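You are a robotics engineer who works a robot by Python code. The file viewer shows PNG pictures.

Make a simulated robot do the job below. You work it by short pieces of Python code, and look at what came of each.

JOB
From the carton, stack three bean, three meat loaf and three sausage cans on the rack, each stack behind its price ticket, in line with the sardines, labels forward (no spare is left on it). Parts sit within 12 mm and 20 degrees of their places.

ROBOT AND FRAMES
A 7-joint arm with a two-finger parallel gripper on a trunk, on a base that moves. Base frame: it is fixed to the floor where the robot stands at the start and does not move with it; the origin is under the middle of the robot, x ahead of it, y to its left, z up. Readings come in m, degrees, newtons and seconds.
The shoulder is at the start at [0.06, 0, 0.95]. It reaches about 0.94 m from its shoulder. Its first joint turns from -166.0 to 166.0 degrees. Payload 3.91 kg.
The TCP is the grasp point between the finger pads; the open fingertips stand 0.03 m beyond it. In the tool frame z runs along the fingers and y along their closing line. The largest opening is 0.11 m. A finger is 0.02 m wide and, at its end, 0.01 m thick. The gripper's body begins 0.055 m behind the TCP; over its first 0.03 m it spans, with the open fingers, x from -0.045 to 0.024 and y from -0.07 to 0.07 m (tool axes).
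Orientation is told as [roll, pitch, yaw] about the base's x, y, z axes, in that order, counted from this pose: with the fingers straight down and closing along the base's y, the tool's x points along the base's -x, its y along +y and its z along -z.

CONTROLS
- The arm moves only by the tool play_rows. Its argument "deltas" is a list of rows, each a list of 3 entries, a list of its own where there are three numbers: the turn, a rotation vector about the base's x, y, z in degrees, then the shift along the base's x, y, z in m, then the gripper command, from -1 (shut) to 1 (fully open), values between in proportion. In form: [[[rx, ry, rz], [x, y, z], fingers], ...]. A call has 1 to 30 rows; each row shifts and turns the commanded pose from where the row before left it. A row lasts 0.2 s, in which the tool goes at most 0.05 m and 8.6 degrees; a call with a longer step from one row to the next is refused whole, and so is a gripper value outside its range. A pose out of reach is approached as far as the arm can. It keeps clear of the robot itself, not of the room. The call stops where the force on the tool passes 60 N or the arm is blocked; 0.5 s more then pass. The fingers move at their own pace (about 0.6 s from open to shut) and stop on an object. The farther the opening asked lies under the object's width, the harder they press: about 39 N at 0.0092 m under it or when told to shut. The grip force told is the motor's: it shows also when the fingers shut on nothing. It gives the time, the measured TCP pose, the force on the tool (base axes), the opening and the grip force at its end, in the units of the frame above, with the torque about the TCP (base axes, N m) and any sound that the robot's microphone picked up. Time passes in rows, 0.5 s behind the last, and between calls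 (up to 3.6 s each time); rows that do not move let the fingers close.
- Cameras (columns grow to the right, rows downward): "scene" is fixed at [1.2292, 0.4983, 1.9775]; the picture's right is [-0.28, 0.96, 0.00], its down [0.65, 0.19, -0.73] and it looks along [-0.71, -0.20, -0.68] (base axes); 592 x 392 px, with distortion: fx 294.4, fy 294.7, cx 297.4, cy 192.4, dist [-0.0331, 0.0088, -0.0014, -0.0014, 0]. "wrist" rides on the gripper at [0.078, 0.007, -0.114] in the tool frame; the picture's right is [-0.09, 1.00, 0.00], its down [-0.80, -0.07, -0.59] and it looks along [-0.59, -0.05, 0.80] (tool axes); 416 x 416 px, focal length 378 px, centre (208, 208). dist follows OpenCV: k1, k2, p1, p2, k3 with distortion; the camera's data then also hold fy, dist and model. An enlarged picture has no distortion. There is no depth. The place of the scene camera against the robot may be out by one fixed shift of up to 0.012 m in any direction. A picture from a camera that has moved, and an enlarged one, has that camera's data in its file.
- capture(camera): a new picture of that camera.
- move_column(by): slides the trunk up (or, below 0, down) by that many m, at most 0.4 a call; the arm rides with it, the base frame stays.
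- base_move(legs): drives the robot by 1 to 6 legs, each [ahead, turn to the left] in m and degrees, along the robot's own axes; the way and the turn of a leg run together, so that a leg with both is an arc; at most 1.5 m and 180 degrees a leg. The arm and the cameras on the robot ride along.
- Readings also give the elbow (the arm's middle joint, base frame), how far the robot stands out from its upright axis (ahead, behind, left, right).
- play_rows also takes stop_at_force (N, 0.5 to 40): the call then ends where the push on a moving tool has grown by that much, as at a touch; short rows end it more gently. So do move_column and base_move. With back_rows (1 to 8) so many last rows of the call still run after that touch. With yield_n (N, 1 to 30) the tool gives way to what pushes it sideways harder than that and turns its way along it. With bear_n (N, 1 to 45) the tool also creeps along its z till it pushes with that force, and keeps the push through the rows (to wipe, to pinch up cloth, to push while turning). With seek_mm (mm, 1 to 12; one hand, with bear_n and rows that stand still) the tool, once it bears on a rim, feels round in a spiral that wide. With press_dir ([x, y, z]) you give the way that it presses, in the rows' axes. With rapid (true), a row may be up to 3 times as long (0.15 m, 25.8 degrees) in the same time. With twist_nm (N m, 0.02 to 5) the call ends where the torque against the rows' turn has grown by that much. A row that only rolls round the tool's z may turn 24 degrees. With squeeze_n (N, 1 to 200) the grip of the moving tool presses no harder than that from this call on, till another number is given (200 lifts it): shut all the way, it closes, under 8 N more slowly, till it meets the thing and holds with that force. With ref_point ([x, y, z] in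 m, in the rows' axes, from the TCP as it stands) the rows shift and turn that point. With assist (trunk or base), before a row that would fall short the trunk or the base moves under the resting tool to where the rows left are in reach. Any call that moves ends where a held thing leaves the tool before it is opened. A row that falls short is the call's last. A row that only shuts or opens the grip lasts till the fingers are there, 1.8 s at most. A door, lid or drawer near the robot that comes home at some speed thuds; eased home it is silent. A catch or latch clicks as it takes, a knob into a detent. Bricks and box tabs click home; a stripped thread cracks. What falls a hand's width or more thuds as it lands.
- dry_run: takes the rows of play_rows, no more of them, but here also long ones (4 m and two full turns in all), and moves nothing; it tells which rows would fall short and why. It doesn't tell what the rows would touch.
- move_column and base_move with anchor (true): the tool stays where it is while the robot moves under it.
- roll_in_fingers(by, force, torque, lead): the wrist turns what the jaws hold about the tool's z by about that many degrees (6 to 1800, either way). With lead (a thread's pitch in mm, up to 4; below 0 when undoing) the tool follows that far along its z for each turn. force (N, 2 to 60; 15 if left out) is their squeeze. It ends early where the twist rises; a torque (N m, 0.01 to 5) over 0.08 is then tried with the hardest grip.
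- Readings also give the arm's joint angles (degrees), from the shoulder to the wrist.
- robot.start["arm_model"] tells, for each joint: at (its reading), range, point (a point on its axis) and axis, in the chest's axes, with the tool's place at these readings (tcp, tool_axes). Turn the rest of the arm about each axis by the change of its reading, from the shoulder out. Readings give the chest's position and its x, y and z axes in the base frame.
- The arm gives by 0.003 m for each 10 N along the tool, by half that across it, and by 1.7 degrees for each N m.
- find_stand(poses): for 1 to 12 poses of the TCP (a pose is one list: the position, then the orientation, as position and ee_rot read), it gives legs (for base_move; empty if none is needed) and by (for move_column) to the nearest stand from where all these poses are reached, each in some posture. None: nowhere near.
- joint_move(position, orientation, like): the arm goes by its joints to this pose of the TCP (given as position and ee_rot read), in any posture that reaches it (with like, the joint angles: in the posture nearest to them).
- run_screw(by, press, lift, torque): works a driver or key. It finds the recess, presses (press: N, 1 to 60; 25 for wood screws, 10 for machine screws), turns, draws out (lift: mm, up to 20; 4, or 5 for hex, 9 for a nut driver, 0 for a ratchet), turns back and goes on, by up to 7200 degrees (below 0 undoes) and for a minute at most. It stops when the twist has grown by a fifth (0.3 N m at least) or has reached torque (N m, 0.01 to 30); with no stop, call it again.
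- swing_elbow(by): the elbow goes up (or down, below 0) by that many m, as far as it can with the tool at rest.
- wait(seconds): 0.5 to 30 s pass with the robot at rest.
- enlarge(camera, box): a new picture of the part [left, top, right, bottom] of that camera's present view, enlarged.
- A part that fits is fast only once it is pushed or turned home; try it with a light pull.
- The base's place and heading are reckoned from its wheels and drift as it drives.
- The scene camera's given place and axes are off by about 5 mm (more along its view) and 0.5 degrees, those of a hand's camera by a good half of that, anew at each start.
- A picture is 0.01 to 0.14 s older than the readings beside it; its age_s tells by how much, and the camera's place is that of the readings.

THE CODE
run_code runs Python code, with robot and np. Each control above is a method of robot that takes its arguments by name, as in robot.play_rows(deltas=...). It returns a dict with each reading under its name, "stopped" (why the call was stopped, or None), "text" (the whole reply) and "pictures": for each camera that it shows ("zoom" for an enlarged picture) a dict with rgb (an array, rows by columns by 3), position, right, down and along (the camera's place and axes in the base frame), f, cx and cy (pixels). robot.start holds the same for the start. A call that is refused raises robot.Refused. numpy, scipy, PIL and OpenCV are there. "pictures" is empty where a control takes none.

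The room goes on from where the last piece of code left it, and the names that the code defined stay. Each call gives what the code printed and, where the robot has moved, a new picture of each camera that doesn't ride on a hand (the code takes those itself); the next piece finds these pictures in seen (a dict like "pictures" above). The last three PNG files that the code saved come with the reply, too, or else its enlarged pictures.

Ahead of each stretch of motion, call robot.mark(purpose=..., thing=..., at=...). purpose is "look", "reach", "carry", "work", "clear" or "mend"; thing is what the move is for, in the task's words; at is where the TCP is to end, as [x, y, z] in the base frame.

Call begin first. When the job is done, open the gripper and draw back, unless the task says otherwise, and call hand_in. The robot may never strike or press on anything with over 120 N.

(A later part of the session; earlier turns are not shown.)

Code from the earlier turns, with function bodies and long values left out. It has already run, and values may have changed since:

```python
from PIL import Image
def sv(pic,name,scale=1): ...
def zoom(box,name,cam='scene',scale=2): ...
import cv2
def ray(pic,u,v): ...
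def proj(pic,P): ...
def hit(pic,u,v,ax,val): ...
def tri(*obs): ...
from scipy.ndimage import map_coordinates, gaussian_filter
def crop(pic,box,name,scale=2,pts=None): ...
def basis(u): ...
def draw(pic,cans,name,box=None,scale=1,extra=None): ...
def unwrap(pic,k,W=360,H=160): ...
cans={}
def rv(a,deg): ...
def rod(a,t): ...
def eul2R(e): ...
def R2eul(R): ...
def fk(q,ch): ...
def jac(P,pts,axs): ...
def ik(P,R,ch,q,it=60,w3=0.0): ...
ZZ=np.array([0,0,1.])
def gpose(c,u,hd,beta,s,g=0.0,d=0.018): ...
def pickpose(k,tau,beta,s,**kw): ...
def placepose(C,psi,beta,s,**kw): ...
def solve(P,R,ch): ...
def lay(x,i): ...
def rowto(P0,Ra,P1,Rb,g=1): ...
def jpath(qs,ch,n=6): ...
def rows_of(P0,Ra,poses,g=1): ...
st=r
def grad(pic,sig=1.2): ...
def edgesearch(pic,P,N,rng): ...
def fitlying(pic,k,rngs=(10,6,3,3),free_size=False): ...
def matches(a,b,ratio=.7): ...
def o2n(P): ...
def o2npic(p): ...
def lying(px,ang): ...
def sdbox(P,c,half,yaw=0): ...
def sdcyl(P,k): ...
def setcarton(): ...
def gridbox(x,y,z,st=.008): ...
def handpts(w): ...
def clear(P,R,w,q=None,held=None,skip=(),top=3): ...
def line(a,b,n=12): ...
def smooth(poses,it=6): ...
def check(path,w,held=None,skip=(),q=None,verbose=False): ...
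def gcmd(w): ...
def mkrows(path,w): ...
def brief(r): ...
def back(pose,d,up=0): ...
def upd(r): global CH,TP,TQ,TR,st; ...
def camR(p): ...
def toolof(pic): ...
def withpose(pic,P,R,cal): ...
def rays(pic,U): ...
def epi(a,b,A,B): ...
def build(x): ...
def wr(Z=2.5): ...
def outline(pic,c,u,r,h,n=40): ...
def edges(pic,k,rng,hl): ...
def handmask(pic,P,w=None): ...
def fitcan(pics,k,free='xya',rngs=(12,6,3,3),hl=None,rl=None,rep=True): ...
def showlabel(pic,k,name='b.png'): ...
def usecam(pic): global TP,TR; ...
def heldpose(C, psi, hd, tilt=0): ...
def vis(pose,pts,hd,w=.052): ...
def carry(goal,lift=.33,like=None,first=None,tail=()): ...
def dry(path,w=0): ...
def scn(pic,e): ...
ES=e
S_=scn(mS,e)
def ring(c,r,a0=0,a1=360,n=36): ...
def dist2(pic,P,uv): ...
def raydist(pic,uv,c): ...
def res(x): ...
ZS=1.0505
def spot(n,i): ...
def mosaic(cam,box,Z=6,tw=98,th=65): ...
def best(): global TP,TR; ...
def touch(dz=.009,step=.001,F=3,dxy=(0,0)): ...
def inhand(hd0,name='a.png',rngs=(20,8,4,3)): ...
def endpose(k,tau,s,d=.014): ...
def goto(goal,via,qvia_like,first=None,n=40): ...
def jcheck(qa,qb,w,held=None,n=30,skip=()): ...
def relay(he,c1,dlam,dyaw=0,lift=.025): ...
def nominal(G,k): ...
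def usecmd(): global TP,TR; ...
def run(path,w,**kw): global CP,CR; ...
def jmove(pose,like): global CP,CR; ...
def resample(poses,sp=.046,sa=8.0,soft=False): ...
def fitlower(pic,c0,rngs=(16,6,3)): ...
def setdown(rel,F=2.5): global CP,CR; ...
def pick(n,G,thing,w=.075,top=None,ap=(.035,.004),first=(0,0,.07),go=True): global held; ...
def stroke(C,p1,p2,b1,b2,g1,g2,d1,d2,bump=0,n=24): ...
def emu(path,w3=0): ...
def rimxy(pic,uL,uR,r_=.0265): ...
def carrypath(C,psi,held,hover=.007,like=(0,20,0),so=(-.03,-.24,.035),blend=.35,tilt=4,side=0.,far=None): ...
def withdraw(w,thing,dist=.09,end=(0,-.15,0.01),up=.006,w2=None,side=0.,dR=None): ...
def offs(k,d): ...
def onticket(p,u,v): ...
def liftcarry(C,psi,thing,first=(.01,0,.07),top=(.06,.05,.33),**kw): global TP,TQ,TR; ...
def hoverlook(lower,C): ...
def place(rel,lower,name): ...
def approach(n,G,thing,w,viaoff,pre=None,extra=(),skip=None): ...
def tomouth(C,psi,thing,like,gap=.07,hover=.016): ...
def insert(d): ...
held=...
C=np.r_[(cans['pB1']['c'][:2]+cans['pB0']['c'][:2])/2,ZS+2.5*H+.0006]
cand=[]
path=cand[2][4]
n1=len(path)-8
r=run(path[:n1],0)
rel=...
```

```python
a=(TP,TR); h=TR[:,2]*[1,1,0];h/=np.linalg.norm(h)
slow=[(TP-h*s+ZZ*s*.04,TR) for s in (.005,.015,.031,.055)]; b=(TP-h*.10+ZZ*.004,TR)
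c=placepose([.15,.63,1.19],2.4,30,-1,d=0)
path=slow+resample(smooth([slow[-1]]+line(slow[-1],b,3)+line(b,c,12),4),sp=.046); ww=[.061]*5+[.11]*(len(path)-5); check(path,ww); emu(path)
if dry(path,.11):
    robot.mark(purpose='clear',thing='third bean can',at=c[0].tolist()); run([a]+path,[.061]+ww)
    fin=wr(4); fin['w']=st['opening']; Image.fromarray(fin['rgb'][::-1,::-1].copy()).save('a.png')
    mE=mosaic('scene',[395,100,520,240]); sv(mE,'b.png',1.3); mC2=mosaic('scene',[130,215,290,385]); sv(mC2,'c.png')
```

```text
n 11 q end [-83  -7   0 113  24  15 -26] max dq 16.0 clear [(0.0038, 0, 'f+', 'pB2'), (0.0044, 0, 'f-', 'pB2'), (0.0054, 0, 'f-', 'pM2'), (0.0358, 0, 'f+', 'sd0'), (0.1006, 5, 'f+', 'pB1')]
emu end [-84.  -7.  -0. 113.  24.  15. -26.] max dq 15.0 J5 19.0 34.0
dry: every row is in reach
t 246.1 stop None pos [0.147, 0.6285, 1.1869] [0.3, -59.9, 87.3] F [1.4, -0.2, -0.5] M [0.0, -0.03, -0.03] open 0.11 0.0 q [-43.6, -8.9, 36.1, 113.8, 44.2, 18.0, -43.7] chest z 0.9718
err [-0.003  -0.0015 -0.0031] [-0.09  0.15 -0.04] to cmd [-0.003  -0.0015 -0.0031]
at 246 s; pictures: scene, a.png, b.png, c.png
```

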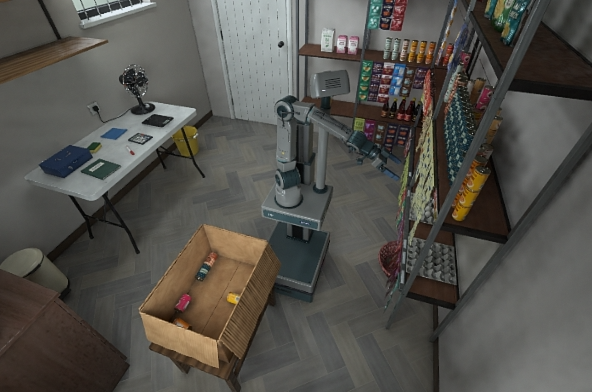

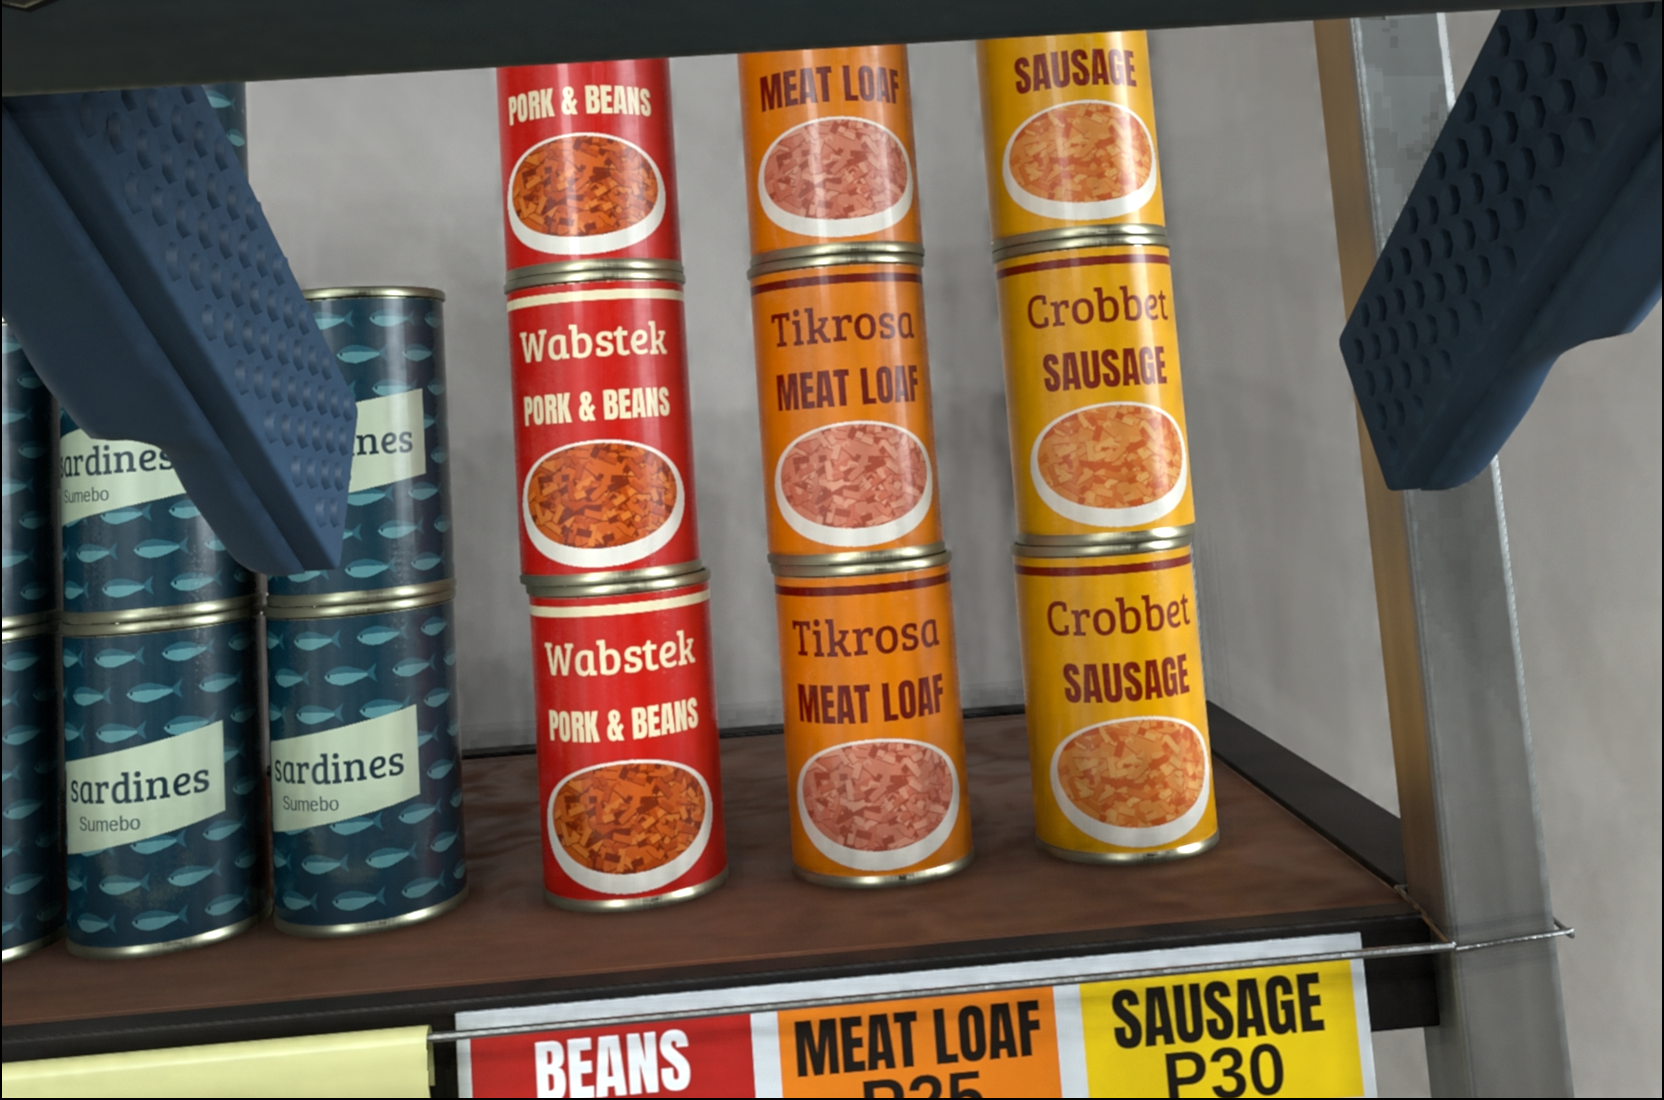

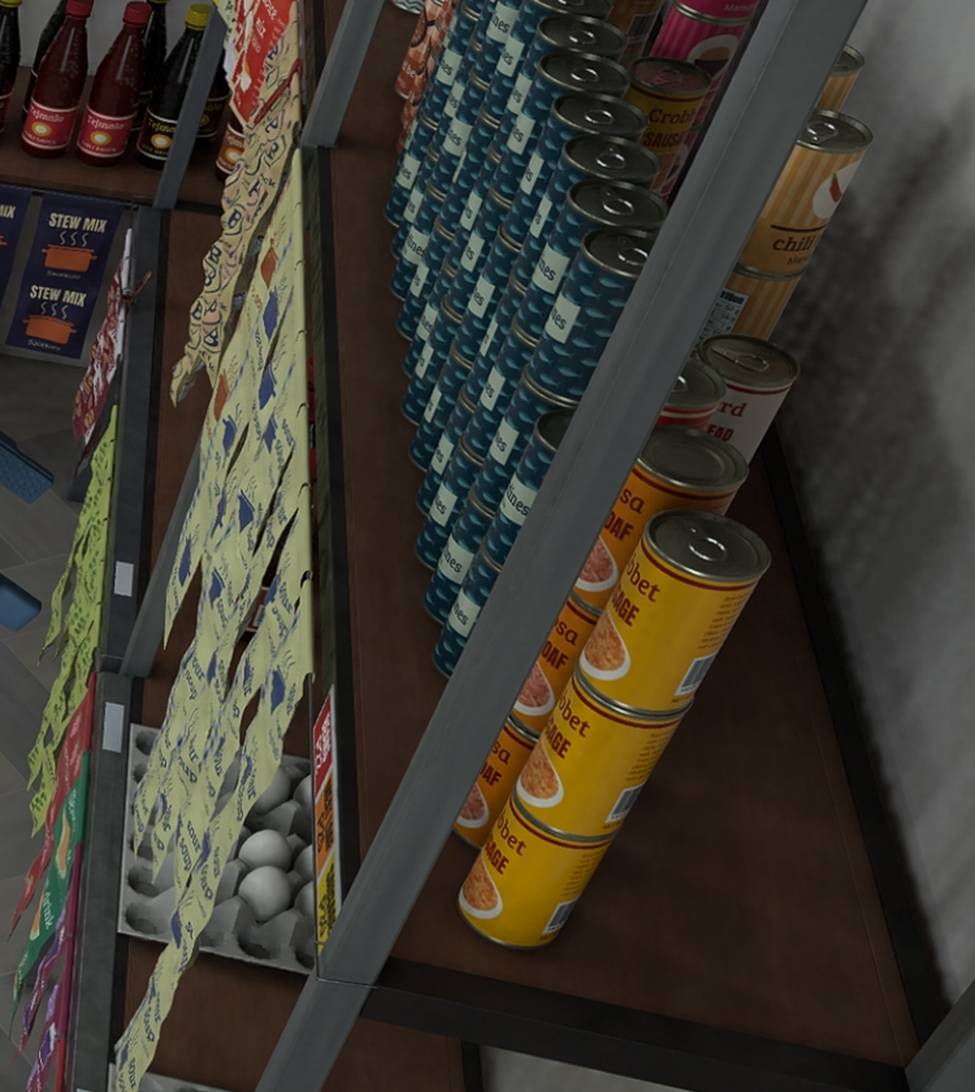

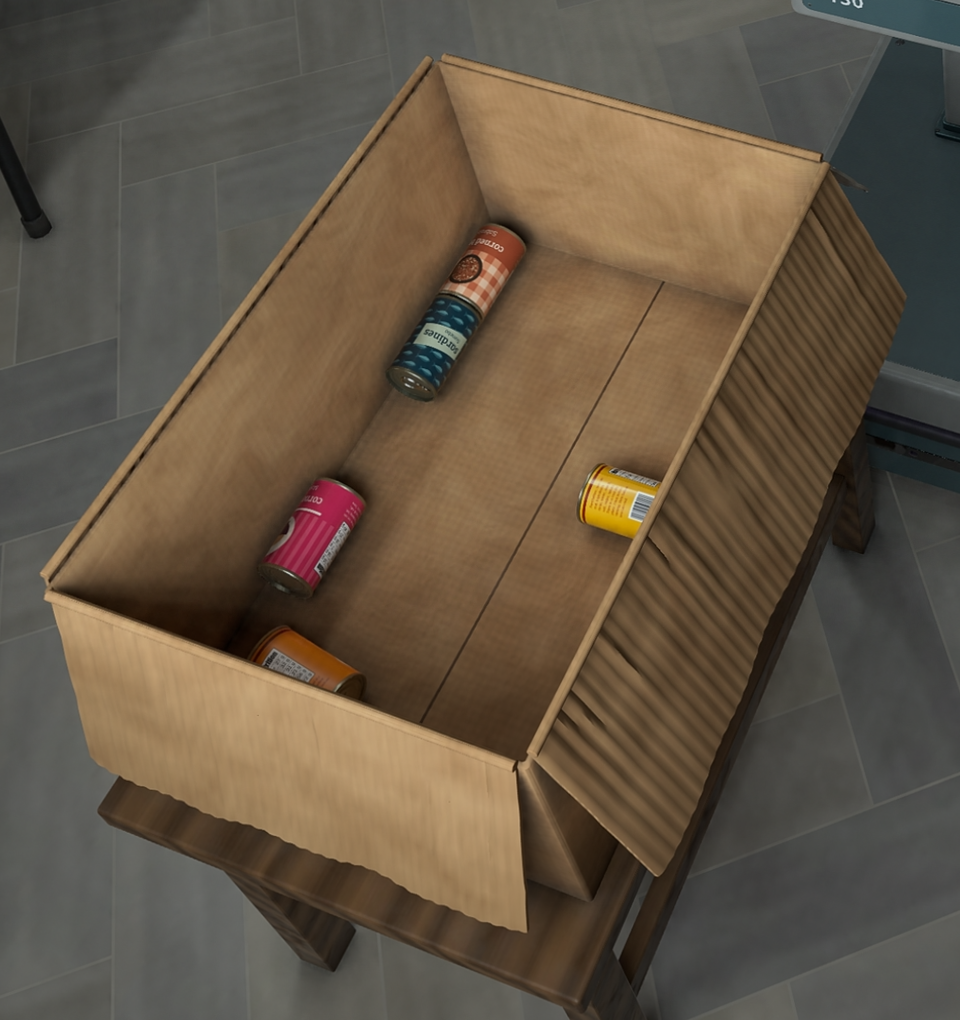

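```python
F=lambda x,y:(1663-x,1099-y)
ex=np.array([np.cos(np.radians(2.4)),-np.sin(np.radians(2.4)),0]); ey=np.array([np.sin(np.radians(2.4)),np.cos(np.radians(2.4)),0])
tk={n:(onticket(fin,*F(*a))+onticket(fin,*F(*b)))/2 for n,a,b in [('B',(471,1070),(753,1045)),('M',(780,1043),(1055,1018)),('S',(1083,1015),(1356,990))]}
def base(x,y):
    P=hit(fin,*F(x,y),2,ZS); d=(P-fin['position'])*[1,1,0]; return P+d/np.linalg.norm(d)*.0265
sdl=[base(158,958),base(362,936)]; bb={'B':base(636,910),'M':base(884,886),'S':base(1130,863)}
print('sardines depth',[round(p@ey,4) for p in sdl],'stacks depth',{n:round(p@ey,4) for n,p in bb.items()})
for n in 'BMS':
    for i in range(3):
        k=fitcan([fin],dict(c=cans['p%s%d'%(n,i)]['c']+[0,0,.001],u=ZZ),free='xyz',rngs=(8,4,2),rep=False)
        print(n,i,'along ticket mm',round((k['c']-tk[n])@ex*1000,1),'off sardine line mm',round((k['c']-np.array([.0315,.9438,0]))@ey*1000,1),'z',k['c'][2].round(3))
```

```text
sardines depth [np.float64(0.9418), np.float64(0.9461)] stacks depth {'B': np.float64(0.9484), 'M': np.float64(0.9502), 'S': np.float64(0.9507)}
B 0 along ticket mm -1.3 off sardine line mm 2.7 z 1.094
B 1 along ticket mm -3.4 off sardine line mm 2.7 z 1.181
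B 2 along ticket mm -3.7 off sardine line mm 6.2 z 1.268
M 0 along ticket mm -0.1 off sardine line mm 3.1 z 1.094
M 1 along ticket mm -1.4 off sardine line mm 4.6 z 1.181
M 2 along ticket mm -0.5 off sardine line mm 6.8 z 1.268
S 0 along ticket mm 0.6 off sardine line mm 2.8 z 1.094
S 1 along ticket mm 2.5 off sardine line mm 1.6 z 1.181
S 2 along ticket mm 2.4 off sardine line mm 2.6 z 1.268
at 246 s; pictures: none, as the robot has not moved
```

```python
E_=scn(mE,ES)
def edgepts(p,guess,vertical):
    g=gaussian_filter(np.asarray(p['rgb']).astype(float)[...,0]-np.asarray(p['rgb']).astype(float)[...,2],1.2); out=[]
    for u,v in guess:
        u,v=int(u),int(v); pr=g[v-9:v+10,u-6:u+7].mean(1) if vertical else g[v-6:v+7,u-9:u+10].mean(0); j=np.abs(np.diff(pr)).argmax()-8.5
        out.append(hit(p,u,v+j,2,ZS) if vertical else hit(p,u+j,v,2,ZS))
    return np.array(out)
ew=edgepts(fin,[F(x,1028-(x)*0.0865) for x in range(60,1400,100)],True); cw=np.polyfit(ew[:,0],ew[:,1],1); print('edge angle (wrist)',np.degrees(np.arctan(cw[0])),np.std(ew[:,1]-np.polyval(cw,ew[:,0])))
print('wrist: from edge, mm',[round((p[1]-np.polyval(cw,p[0]))*1000,1) for p in sdl+list(bb.values())])
es=edgepts(S_,[(224+(v-60)*0.049,v) for v in range(80,560,40)],False); cs=np.polyfit(es[:,0],es[:,1],1); print('edge angle (scene)',np.degrees(np.arctan(cs[0])),np.std(es[:,1]-np.polyval(cs,es[:,0])))
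L=[(259,1105),(240,1000),(225,905),(226,812),(211,720),(196,630),(203,545),(189,470),(176,395),(177,330),(164,255)]
print('scene: sardines from edge, mm',[round((lambda P:P[1]+.0265-np.polyval(cs,P[0]))(hit(S_,200+u/2.5,v/2.5,2,ZS))*1000,1) for u,v in L])
P=hit(E_,458/1.3,905/1.3,2,ZS); print('scene: sausage from edge',round((P[1]+.0265-np.polyval(cs,P[0]))*1000,1))
```

```text
edge angle (wrist) -2.8209320601624044 0.0001936678514548534
wrist: from edge, mm [np.float64(65.7), np.float64(70.4), np.float64(73.2), np.float64(75.6), np.float64(76.6)]
edge angle (scene) -2.8506391871112338 0.00022732143457414528
scene: sardines from edge, mm [np.float64(74.7), np.float64(71.5), np.float64(69.1), np.float64(71.8), np.float64(69.2), np.float64(66.5), np.float64(71.2), np.float64(68.3), np.float64(65.7), np.float64(67.9), np.float64(65.1)]
scene: sausage from edge 76.6
at 246 s; pictures: none, as the robot has not moved
```

```python
mT=scn(mosaic('scene',[440,55,510,190]),ES); ZT=ZS+3*.0864
g=gaussian_filter(cv2.cvtColor(mT['rgb'],cv2.COLOR_RGB2GRAY).astype(float),.8)
def score(c,a0=0,a1=360):
    o=0
    for r_,w in ((.0255,1),(.0225,-.5),(.0285,-.5)):
        U=proj(mT,ring([*c,ZT],r_,a0,a1,90)); o+=w*np.sqrt(map_coordinates(g,[U[:,1],U[:,0]],order=1,mode='nearest')).mean()
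    return o
tops=[];ex_=[]
for nm,c0 in [('S',(.248,.935)),('M',(.176,.939))]+[('sd%d'%i,(.0315-.057*i,.9435+.0022*i)) for i in range(1,11)]:
    cs_=[(c0[0]+dx,c0[1]+dy) for dx in np.arange(-.012,.0121,.001) for dy in np.arange(-.009,.0091,.0005)]
    c=max(cs_,key=lambda c:score(c,-150,60) if nm not in('sd1','sd2') else score(c,170,340)); tops.append(c); ex_.append(ring([*c,ZT],.0255))
    print(nm,np.round(c,4),'depth mm',round((c[1]+np.tan(np.radians(2.83))*c[0])*1000,1))
draw(mT,[],'a.png',scale=2,extra=np.vstack(ex_))
```

```text
S [0.256 0.93 ] depth mm 942.7
M [0.179  0.9365] depth mm 945.3
sd1 [-0.0165  0.9412] depth mm 940.4
sd2 [-0.0715  0.9414] depth mm 937.9
sd3 [-0.1275  0.9461] depth mm 939.8
sd4 [-0.1885  0.9583] depth mm 949.0
sd5 [-0.2605  0.9485] depth mm 935.6
sd6 [-0.3115  0.9492] depth mm 933.8
sd7 [-0.3565  0.9509] depth mm 933.3
sd8 [-0.4195  0.9531] depth mm 932.4
sd9 [-0.4735  0.9573] depth mm 933.9
sd10 [-0.5475  0.9605] depth mm 933.4
at 246 s; pictures: a.png
```

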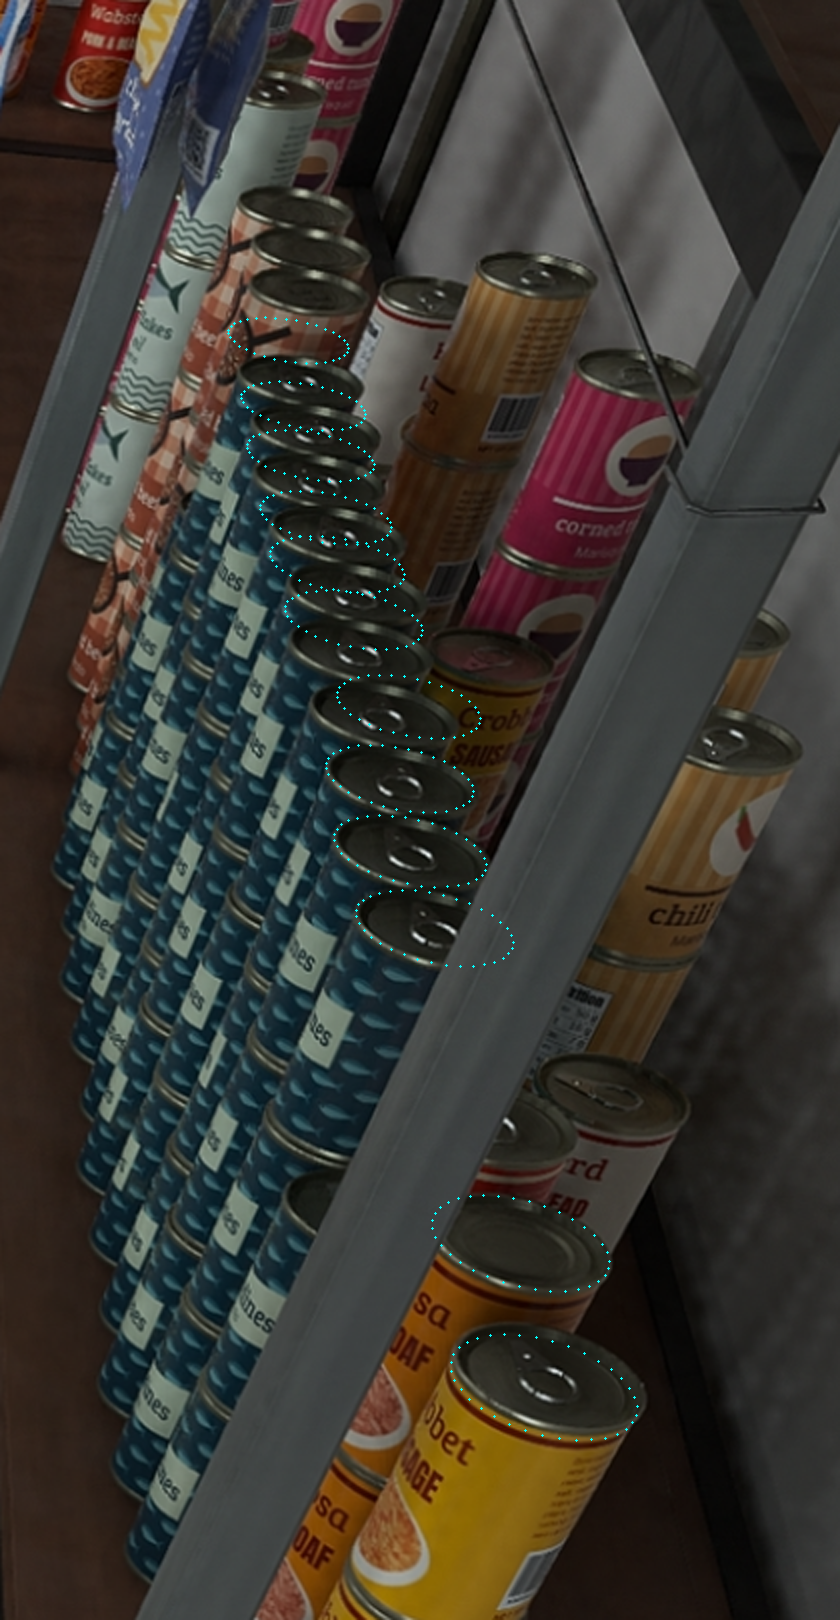

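```python
U={'S':(548.5,1376),'M':(521,1243),'B':(495,1128),1:(433,928),2:(411,853),3:(400,780),4:(383,715),5:(361,652),6:(355,595),7:(335,537),8:(320,485),9:(316,433),10:(302,383)}
Pp={n:hit(mT,u/2,v/2,2,ZT) for n,(u,v) in U.items()}
sdp=np.array([Pp[i] for i in range(1,11)]); cf=np.polyfit(sdp[:,0],sdp[:,1],1); print('row angle',np.degrees(np.arctan(cf[0])),'jitter',((sdp[:,1]-np.polyval(cf,sdp[:,0]))*1000).round(1))
dep=lambda p:(p[1]+np.tan(np.radians(2.83))*p[0])*1000
print('depths',[round(dep(p),1) for p in sdp])
for n in 'BMS': print(n,Pp[n].round(4),'off fitted line mm',round((Pp[n][1]-np.polyval(cf,Pp[n][0]))*1000,1),'off mean depth mm',round(dep(Pp[n])-np.mean([dep(p) for p in sdp]),1))
```

```text
row angle -2.2580870210661286 jitter [ 0.3 -1.   1.3  0.9 -1.7  1.3 -1.1 -2.1  1.4  0.6]
depths [np.float64(940.1), np.float64(938.2), np.float64(940.0), np.float64(939.0), np.float64(935.9), np.float64(938.4), np.float64(935.5), np.float64(933.9), np.float64(936.9), np.float64(935.6)]
B [0.1132 0.9401 1.3097] off fitted line mm 4.6 off mean depth mm 8.3
M [0.1798 0.9367 1.3097] off fitted line mm 3.9 off mean depth mm 8.3
S [0.2508 0.9324 1.3097] off fitted line mm 2.4 off mean depth mm 7.5
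at 246 s; pictures: none, as the robot has not moved
```

```python
for nm,(u,v) in {'c1':(310,293),'c2':(310,252),'c3':(296,208),'tuna':(275,90)}.items():
    P=hit(mT,u/2,v/2,2,ZT); print(nm,P.round(4),round(dep(P),1))
print('tuna base',[round(dep(hit(mT,63/2,535/2,2,ZS))+26.5,1),round(dep(hit(mT,68/2,675/2,2,ZS))+26.5,1)],'sardine bases',[round(dep(hit(mT,u/2,v/2,2,ZS))+26.5,1) for u,v in [(128,1555),(113,1470),(99,1385),(101,1310),(91,1240),(77,1165),(81,1100),(72,1040),(60,975),(63,920),(52,865)]])
mX=scn(mosaic('scene',[425,90,485,200]),ES)
P=np.array([[x,.9455-np.tan(np.radians(2.83))*x-.0265,ZS] for x in np.arange(-.9,.3,.01)]); Q=P.copy();Q[:,1]-=.008
draw(mX,[],'a.png',scale=2.4,extra=np.vstack([P,Q]))
```

```text
c1 [-0.6064  0.9778  1.3097] 947.8
c2 [-0.659   0.9847  1.3097] 952.1
c3 [-0.7163  0.9858  1.3097] 950.4
tuna [-0.8863  0.9975  1.3097] 953.6
tuna base [np.float64(957.1), np.float64(953.0)] sardine bases [np.float64(946.3), np.float64(943.2), np.float64(940.3), np.float64(943.5), np.float64(941.7), np.float64(938.3), np.float64(942.2), np.float64(940.3), np.float64(937.1), np.float64(940.5), np.float64(937.3)]
at 246 s; pictures: a.png
```

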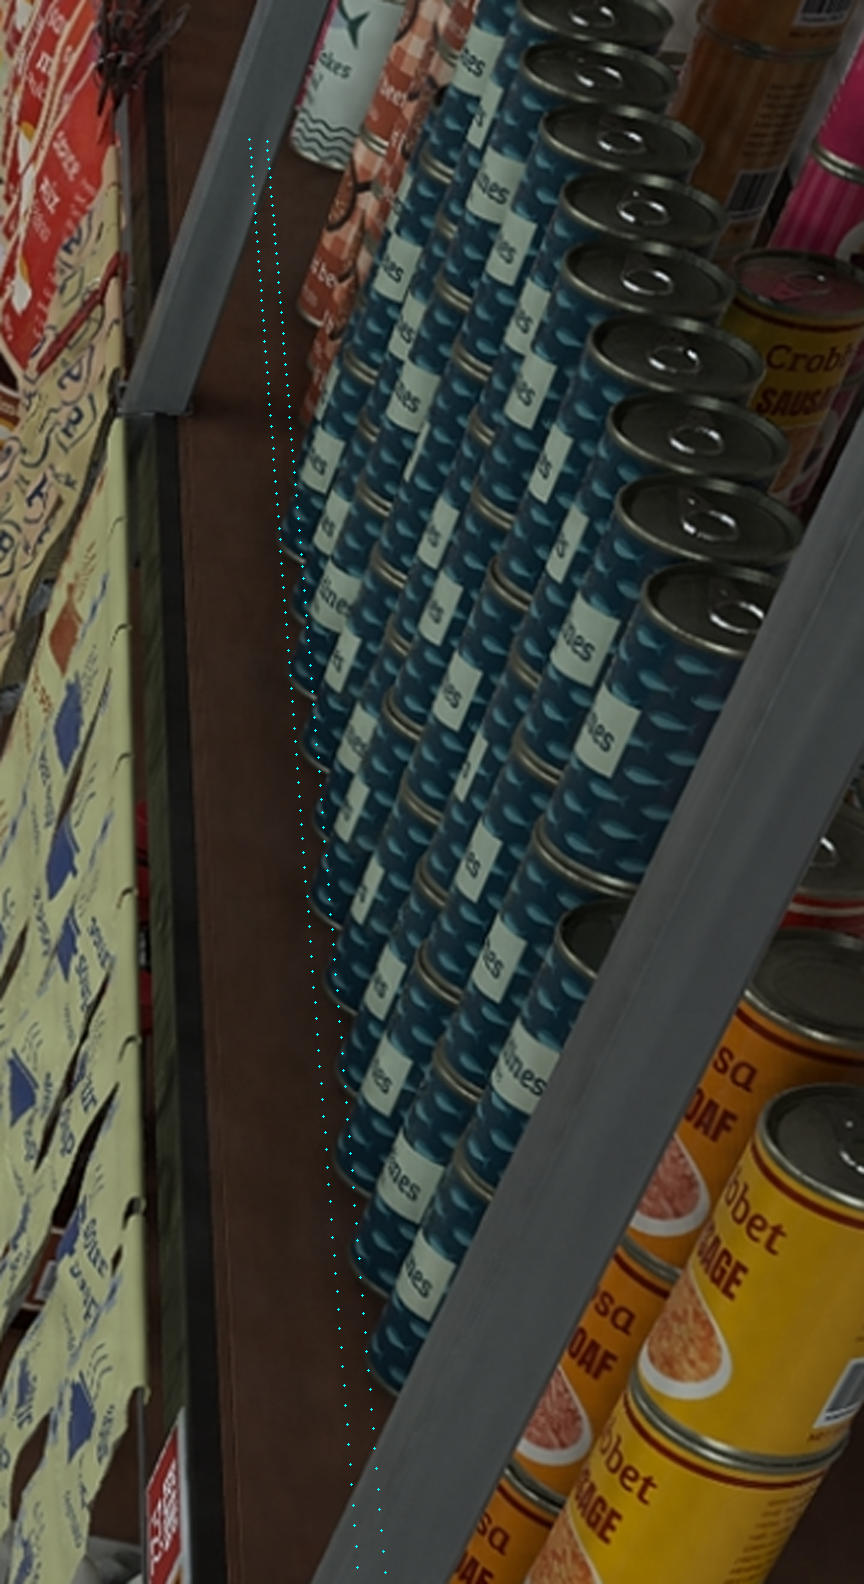

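Request:
hand_in()

```text
Handed in.
```

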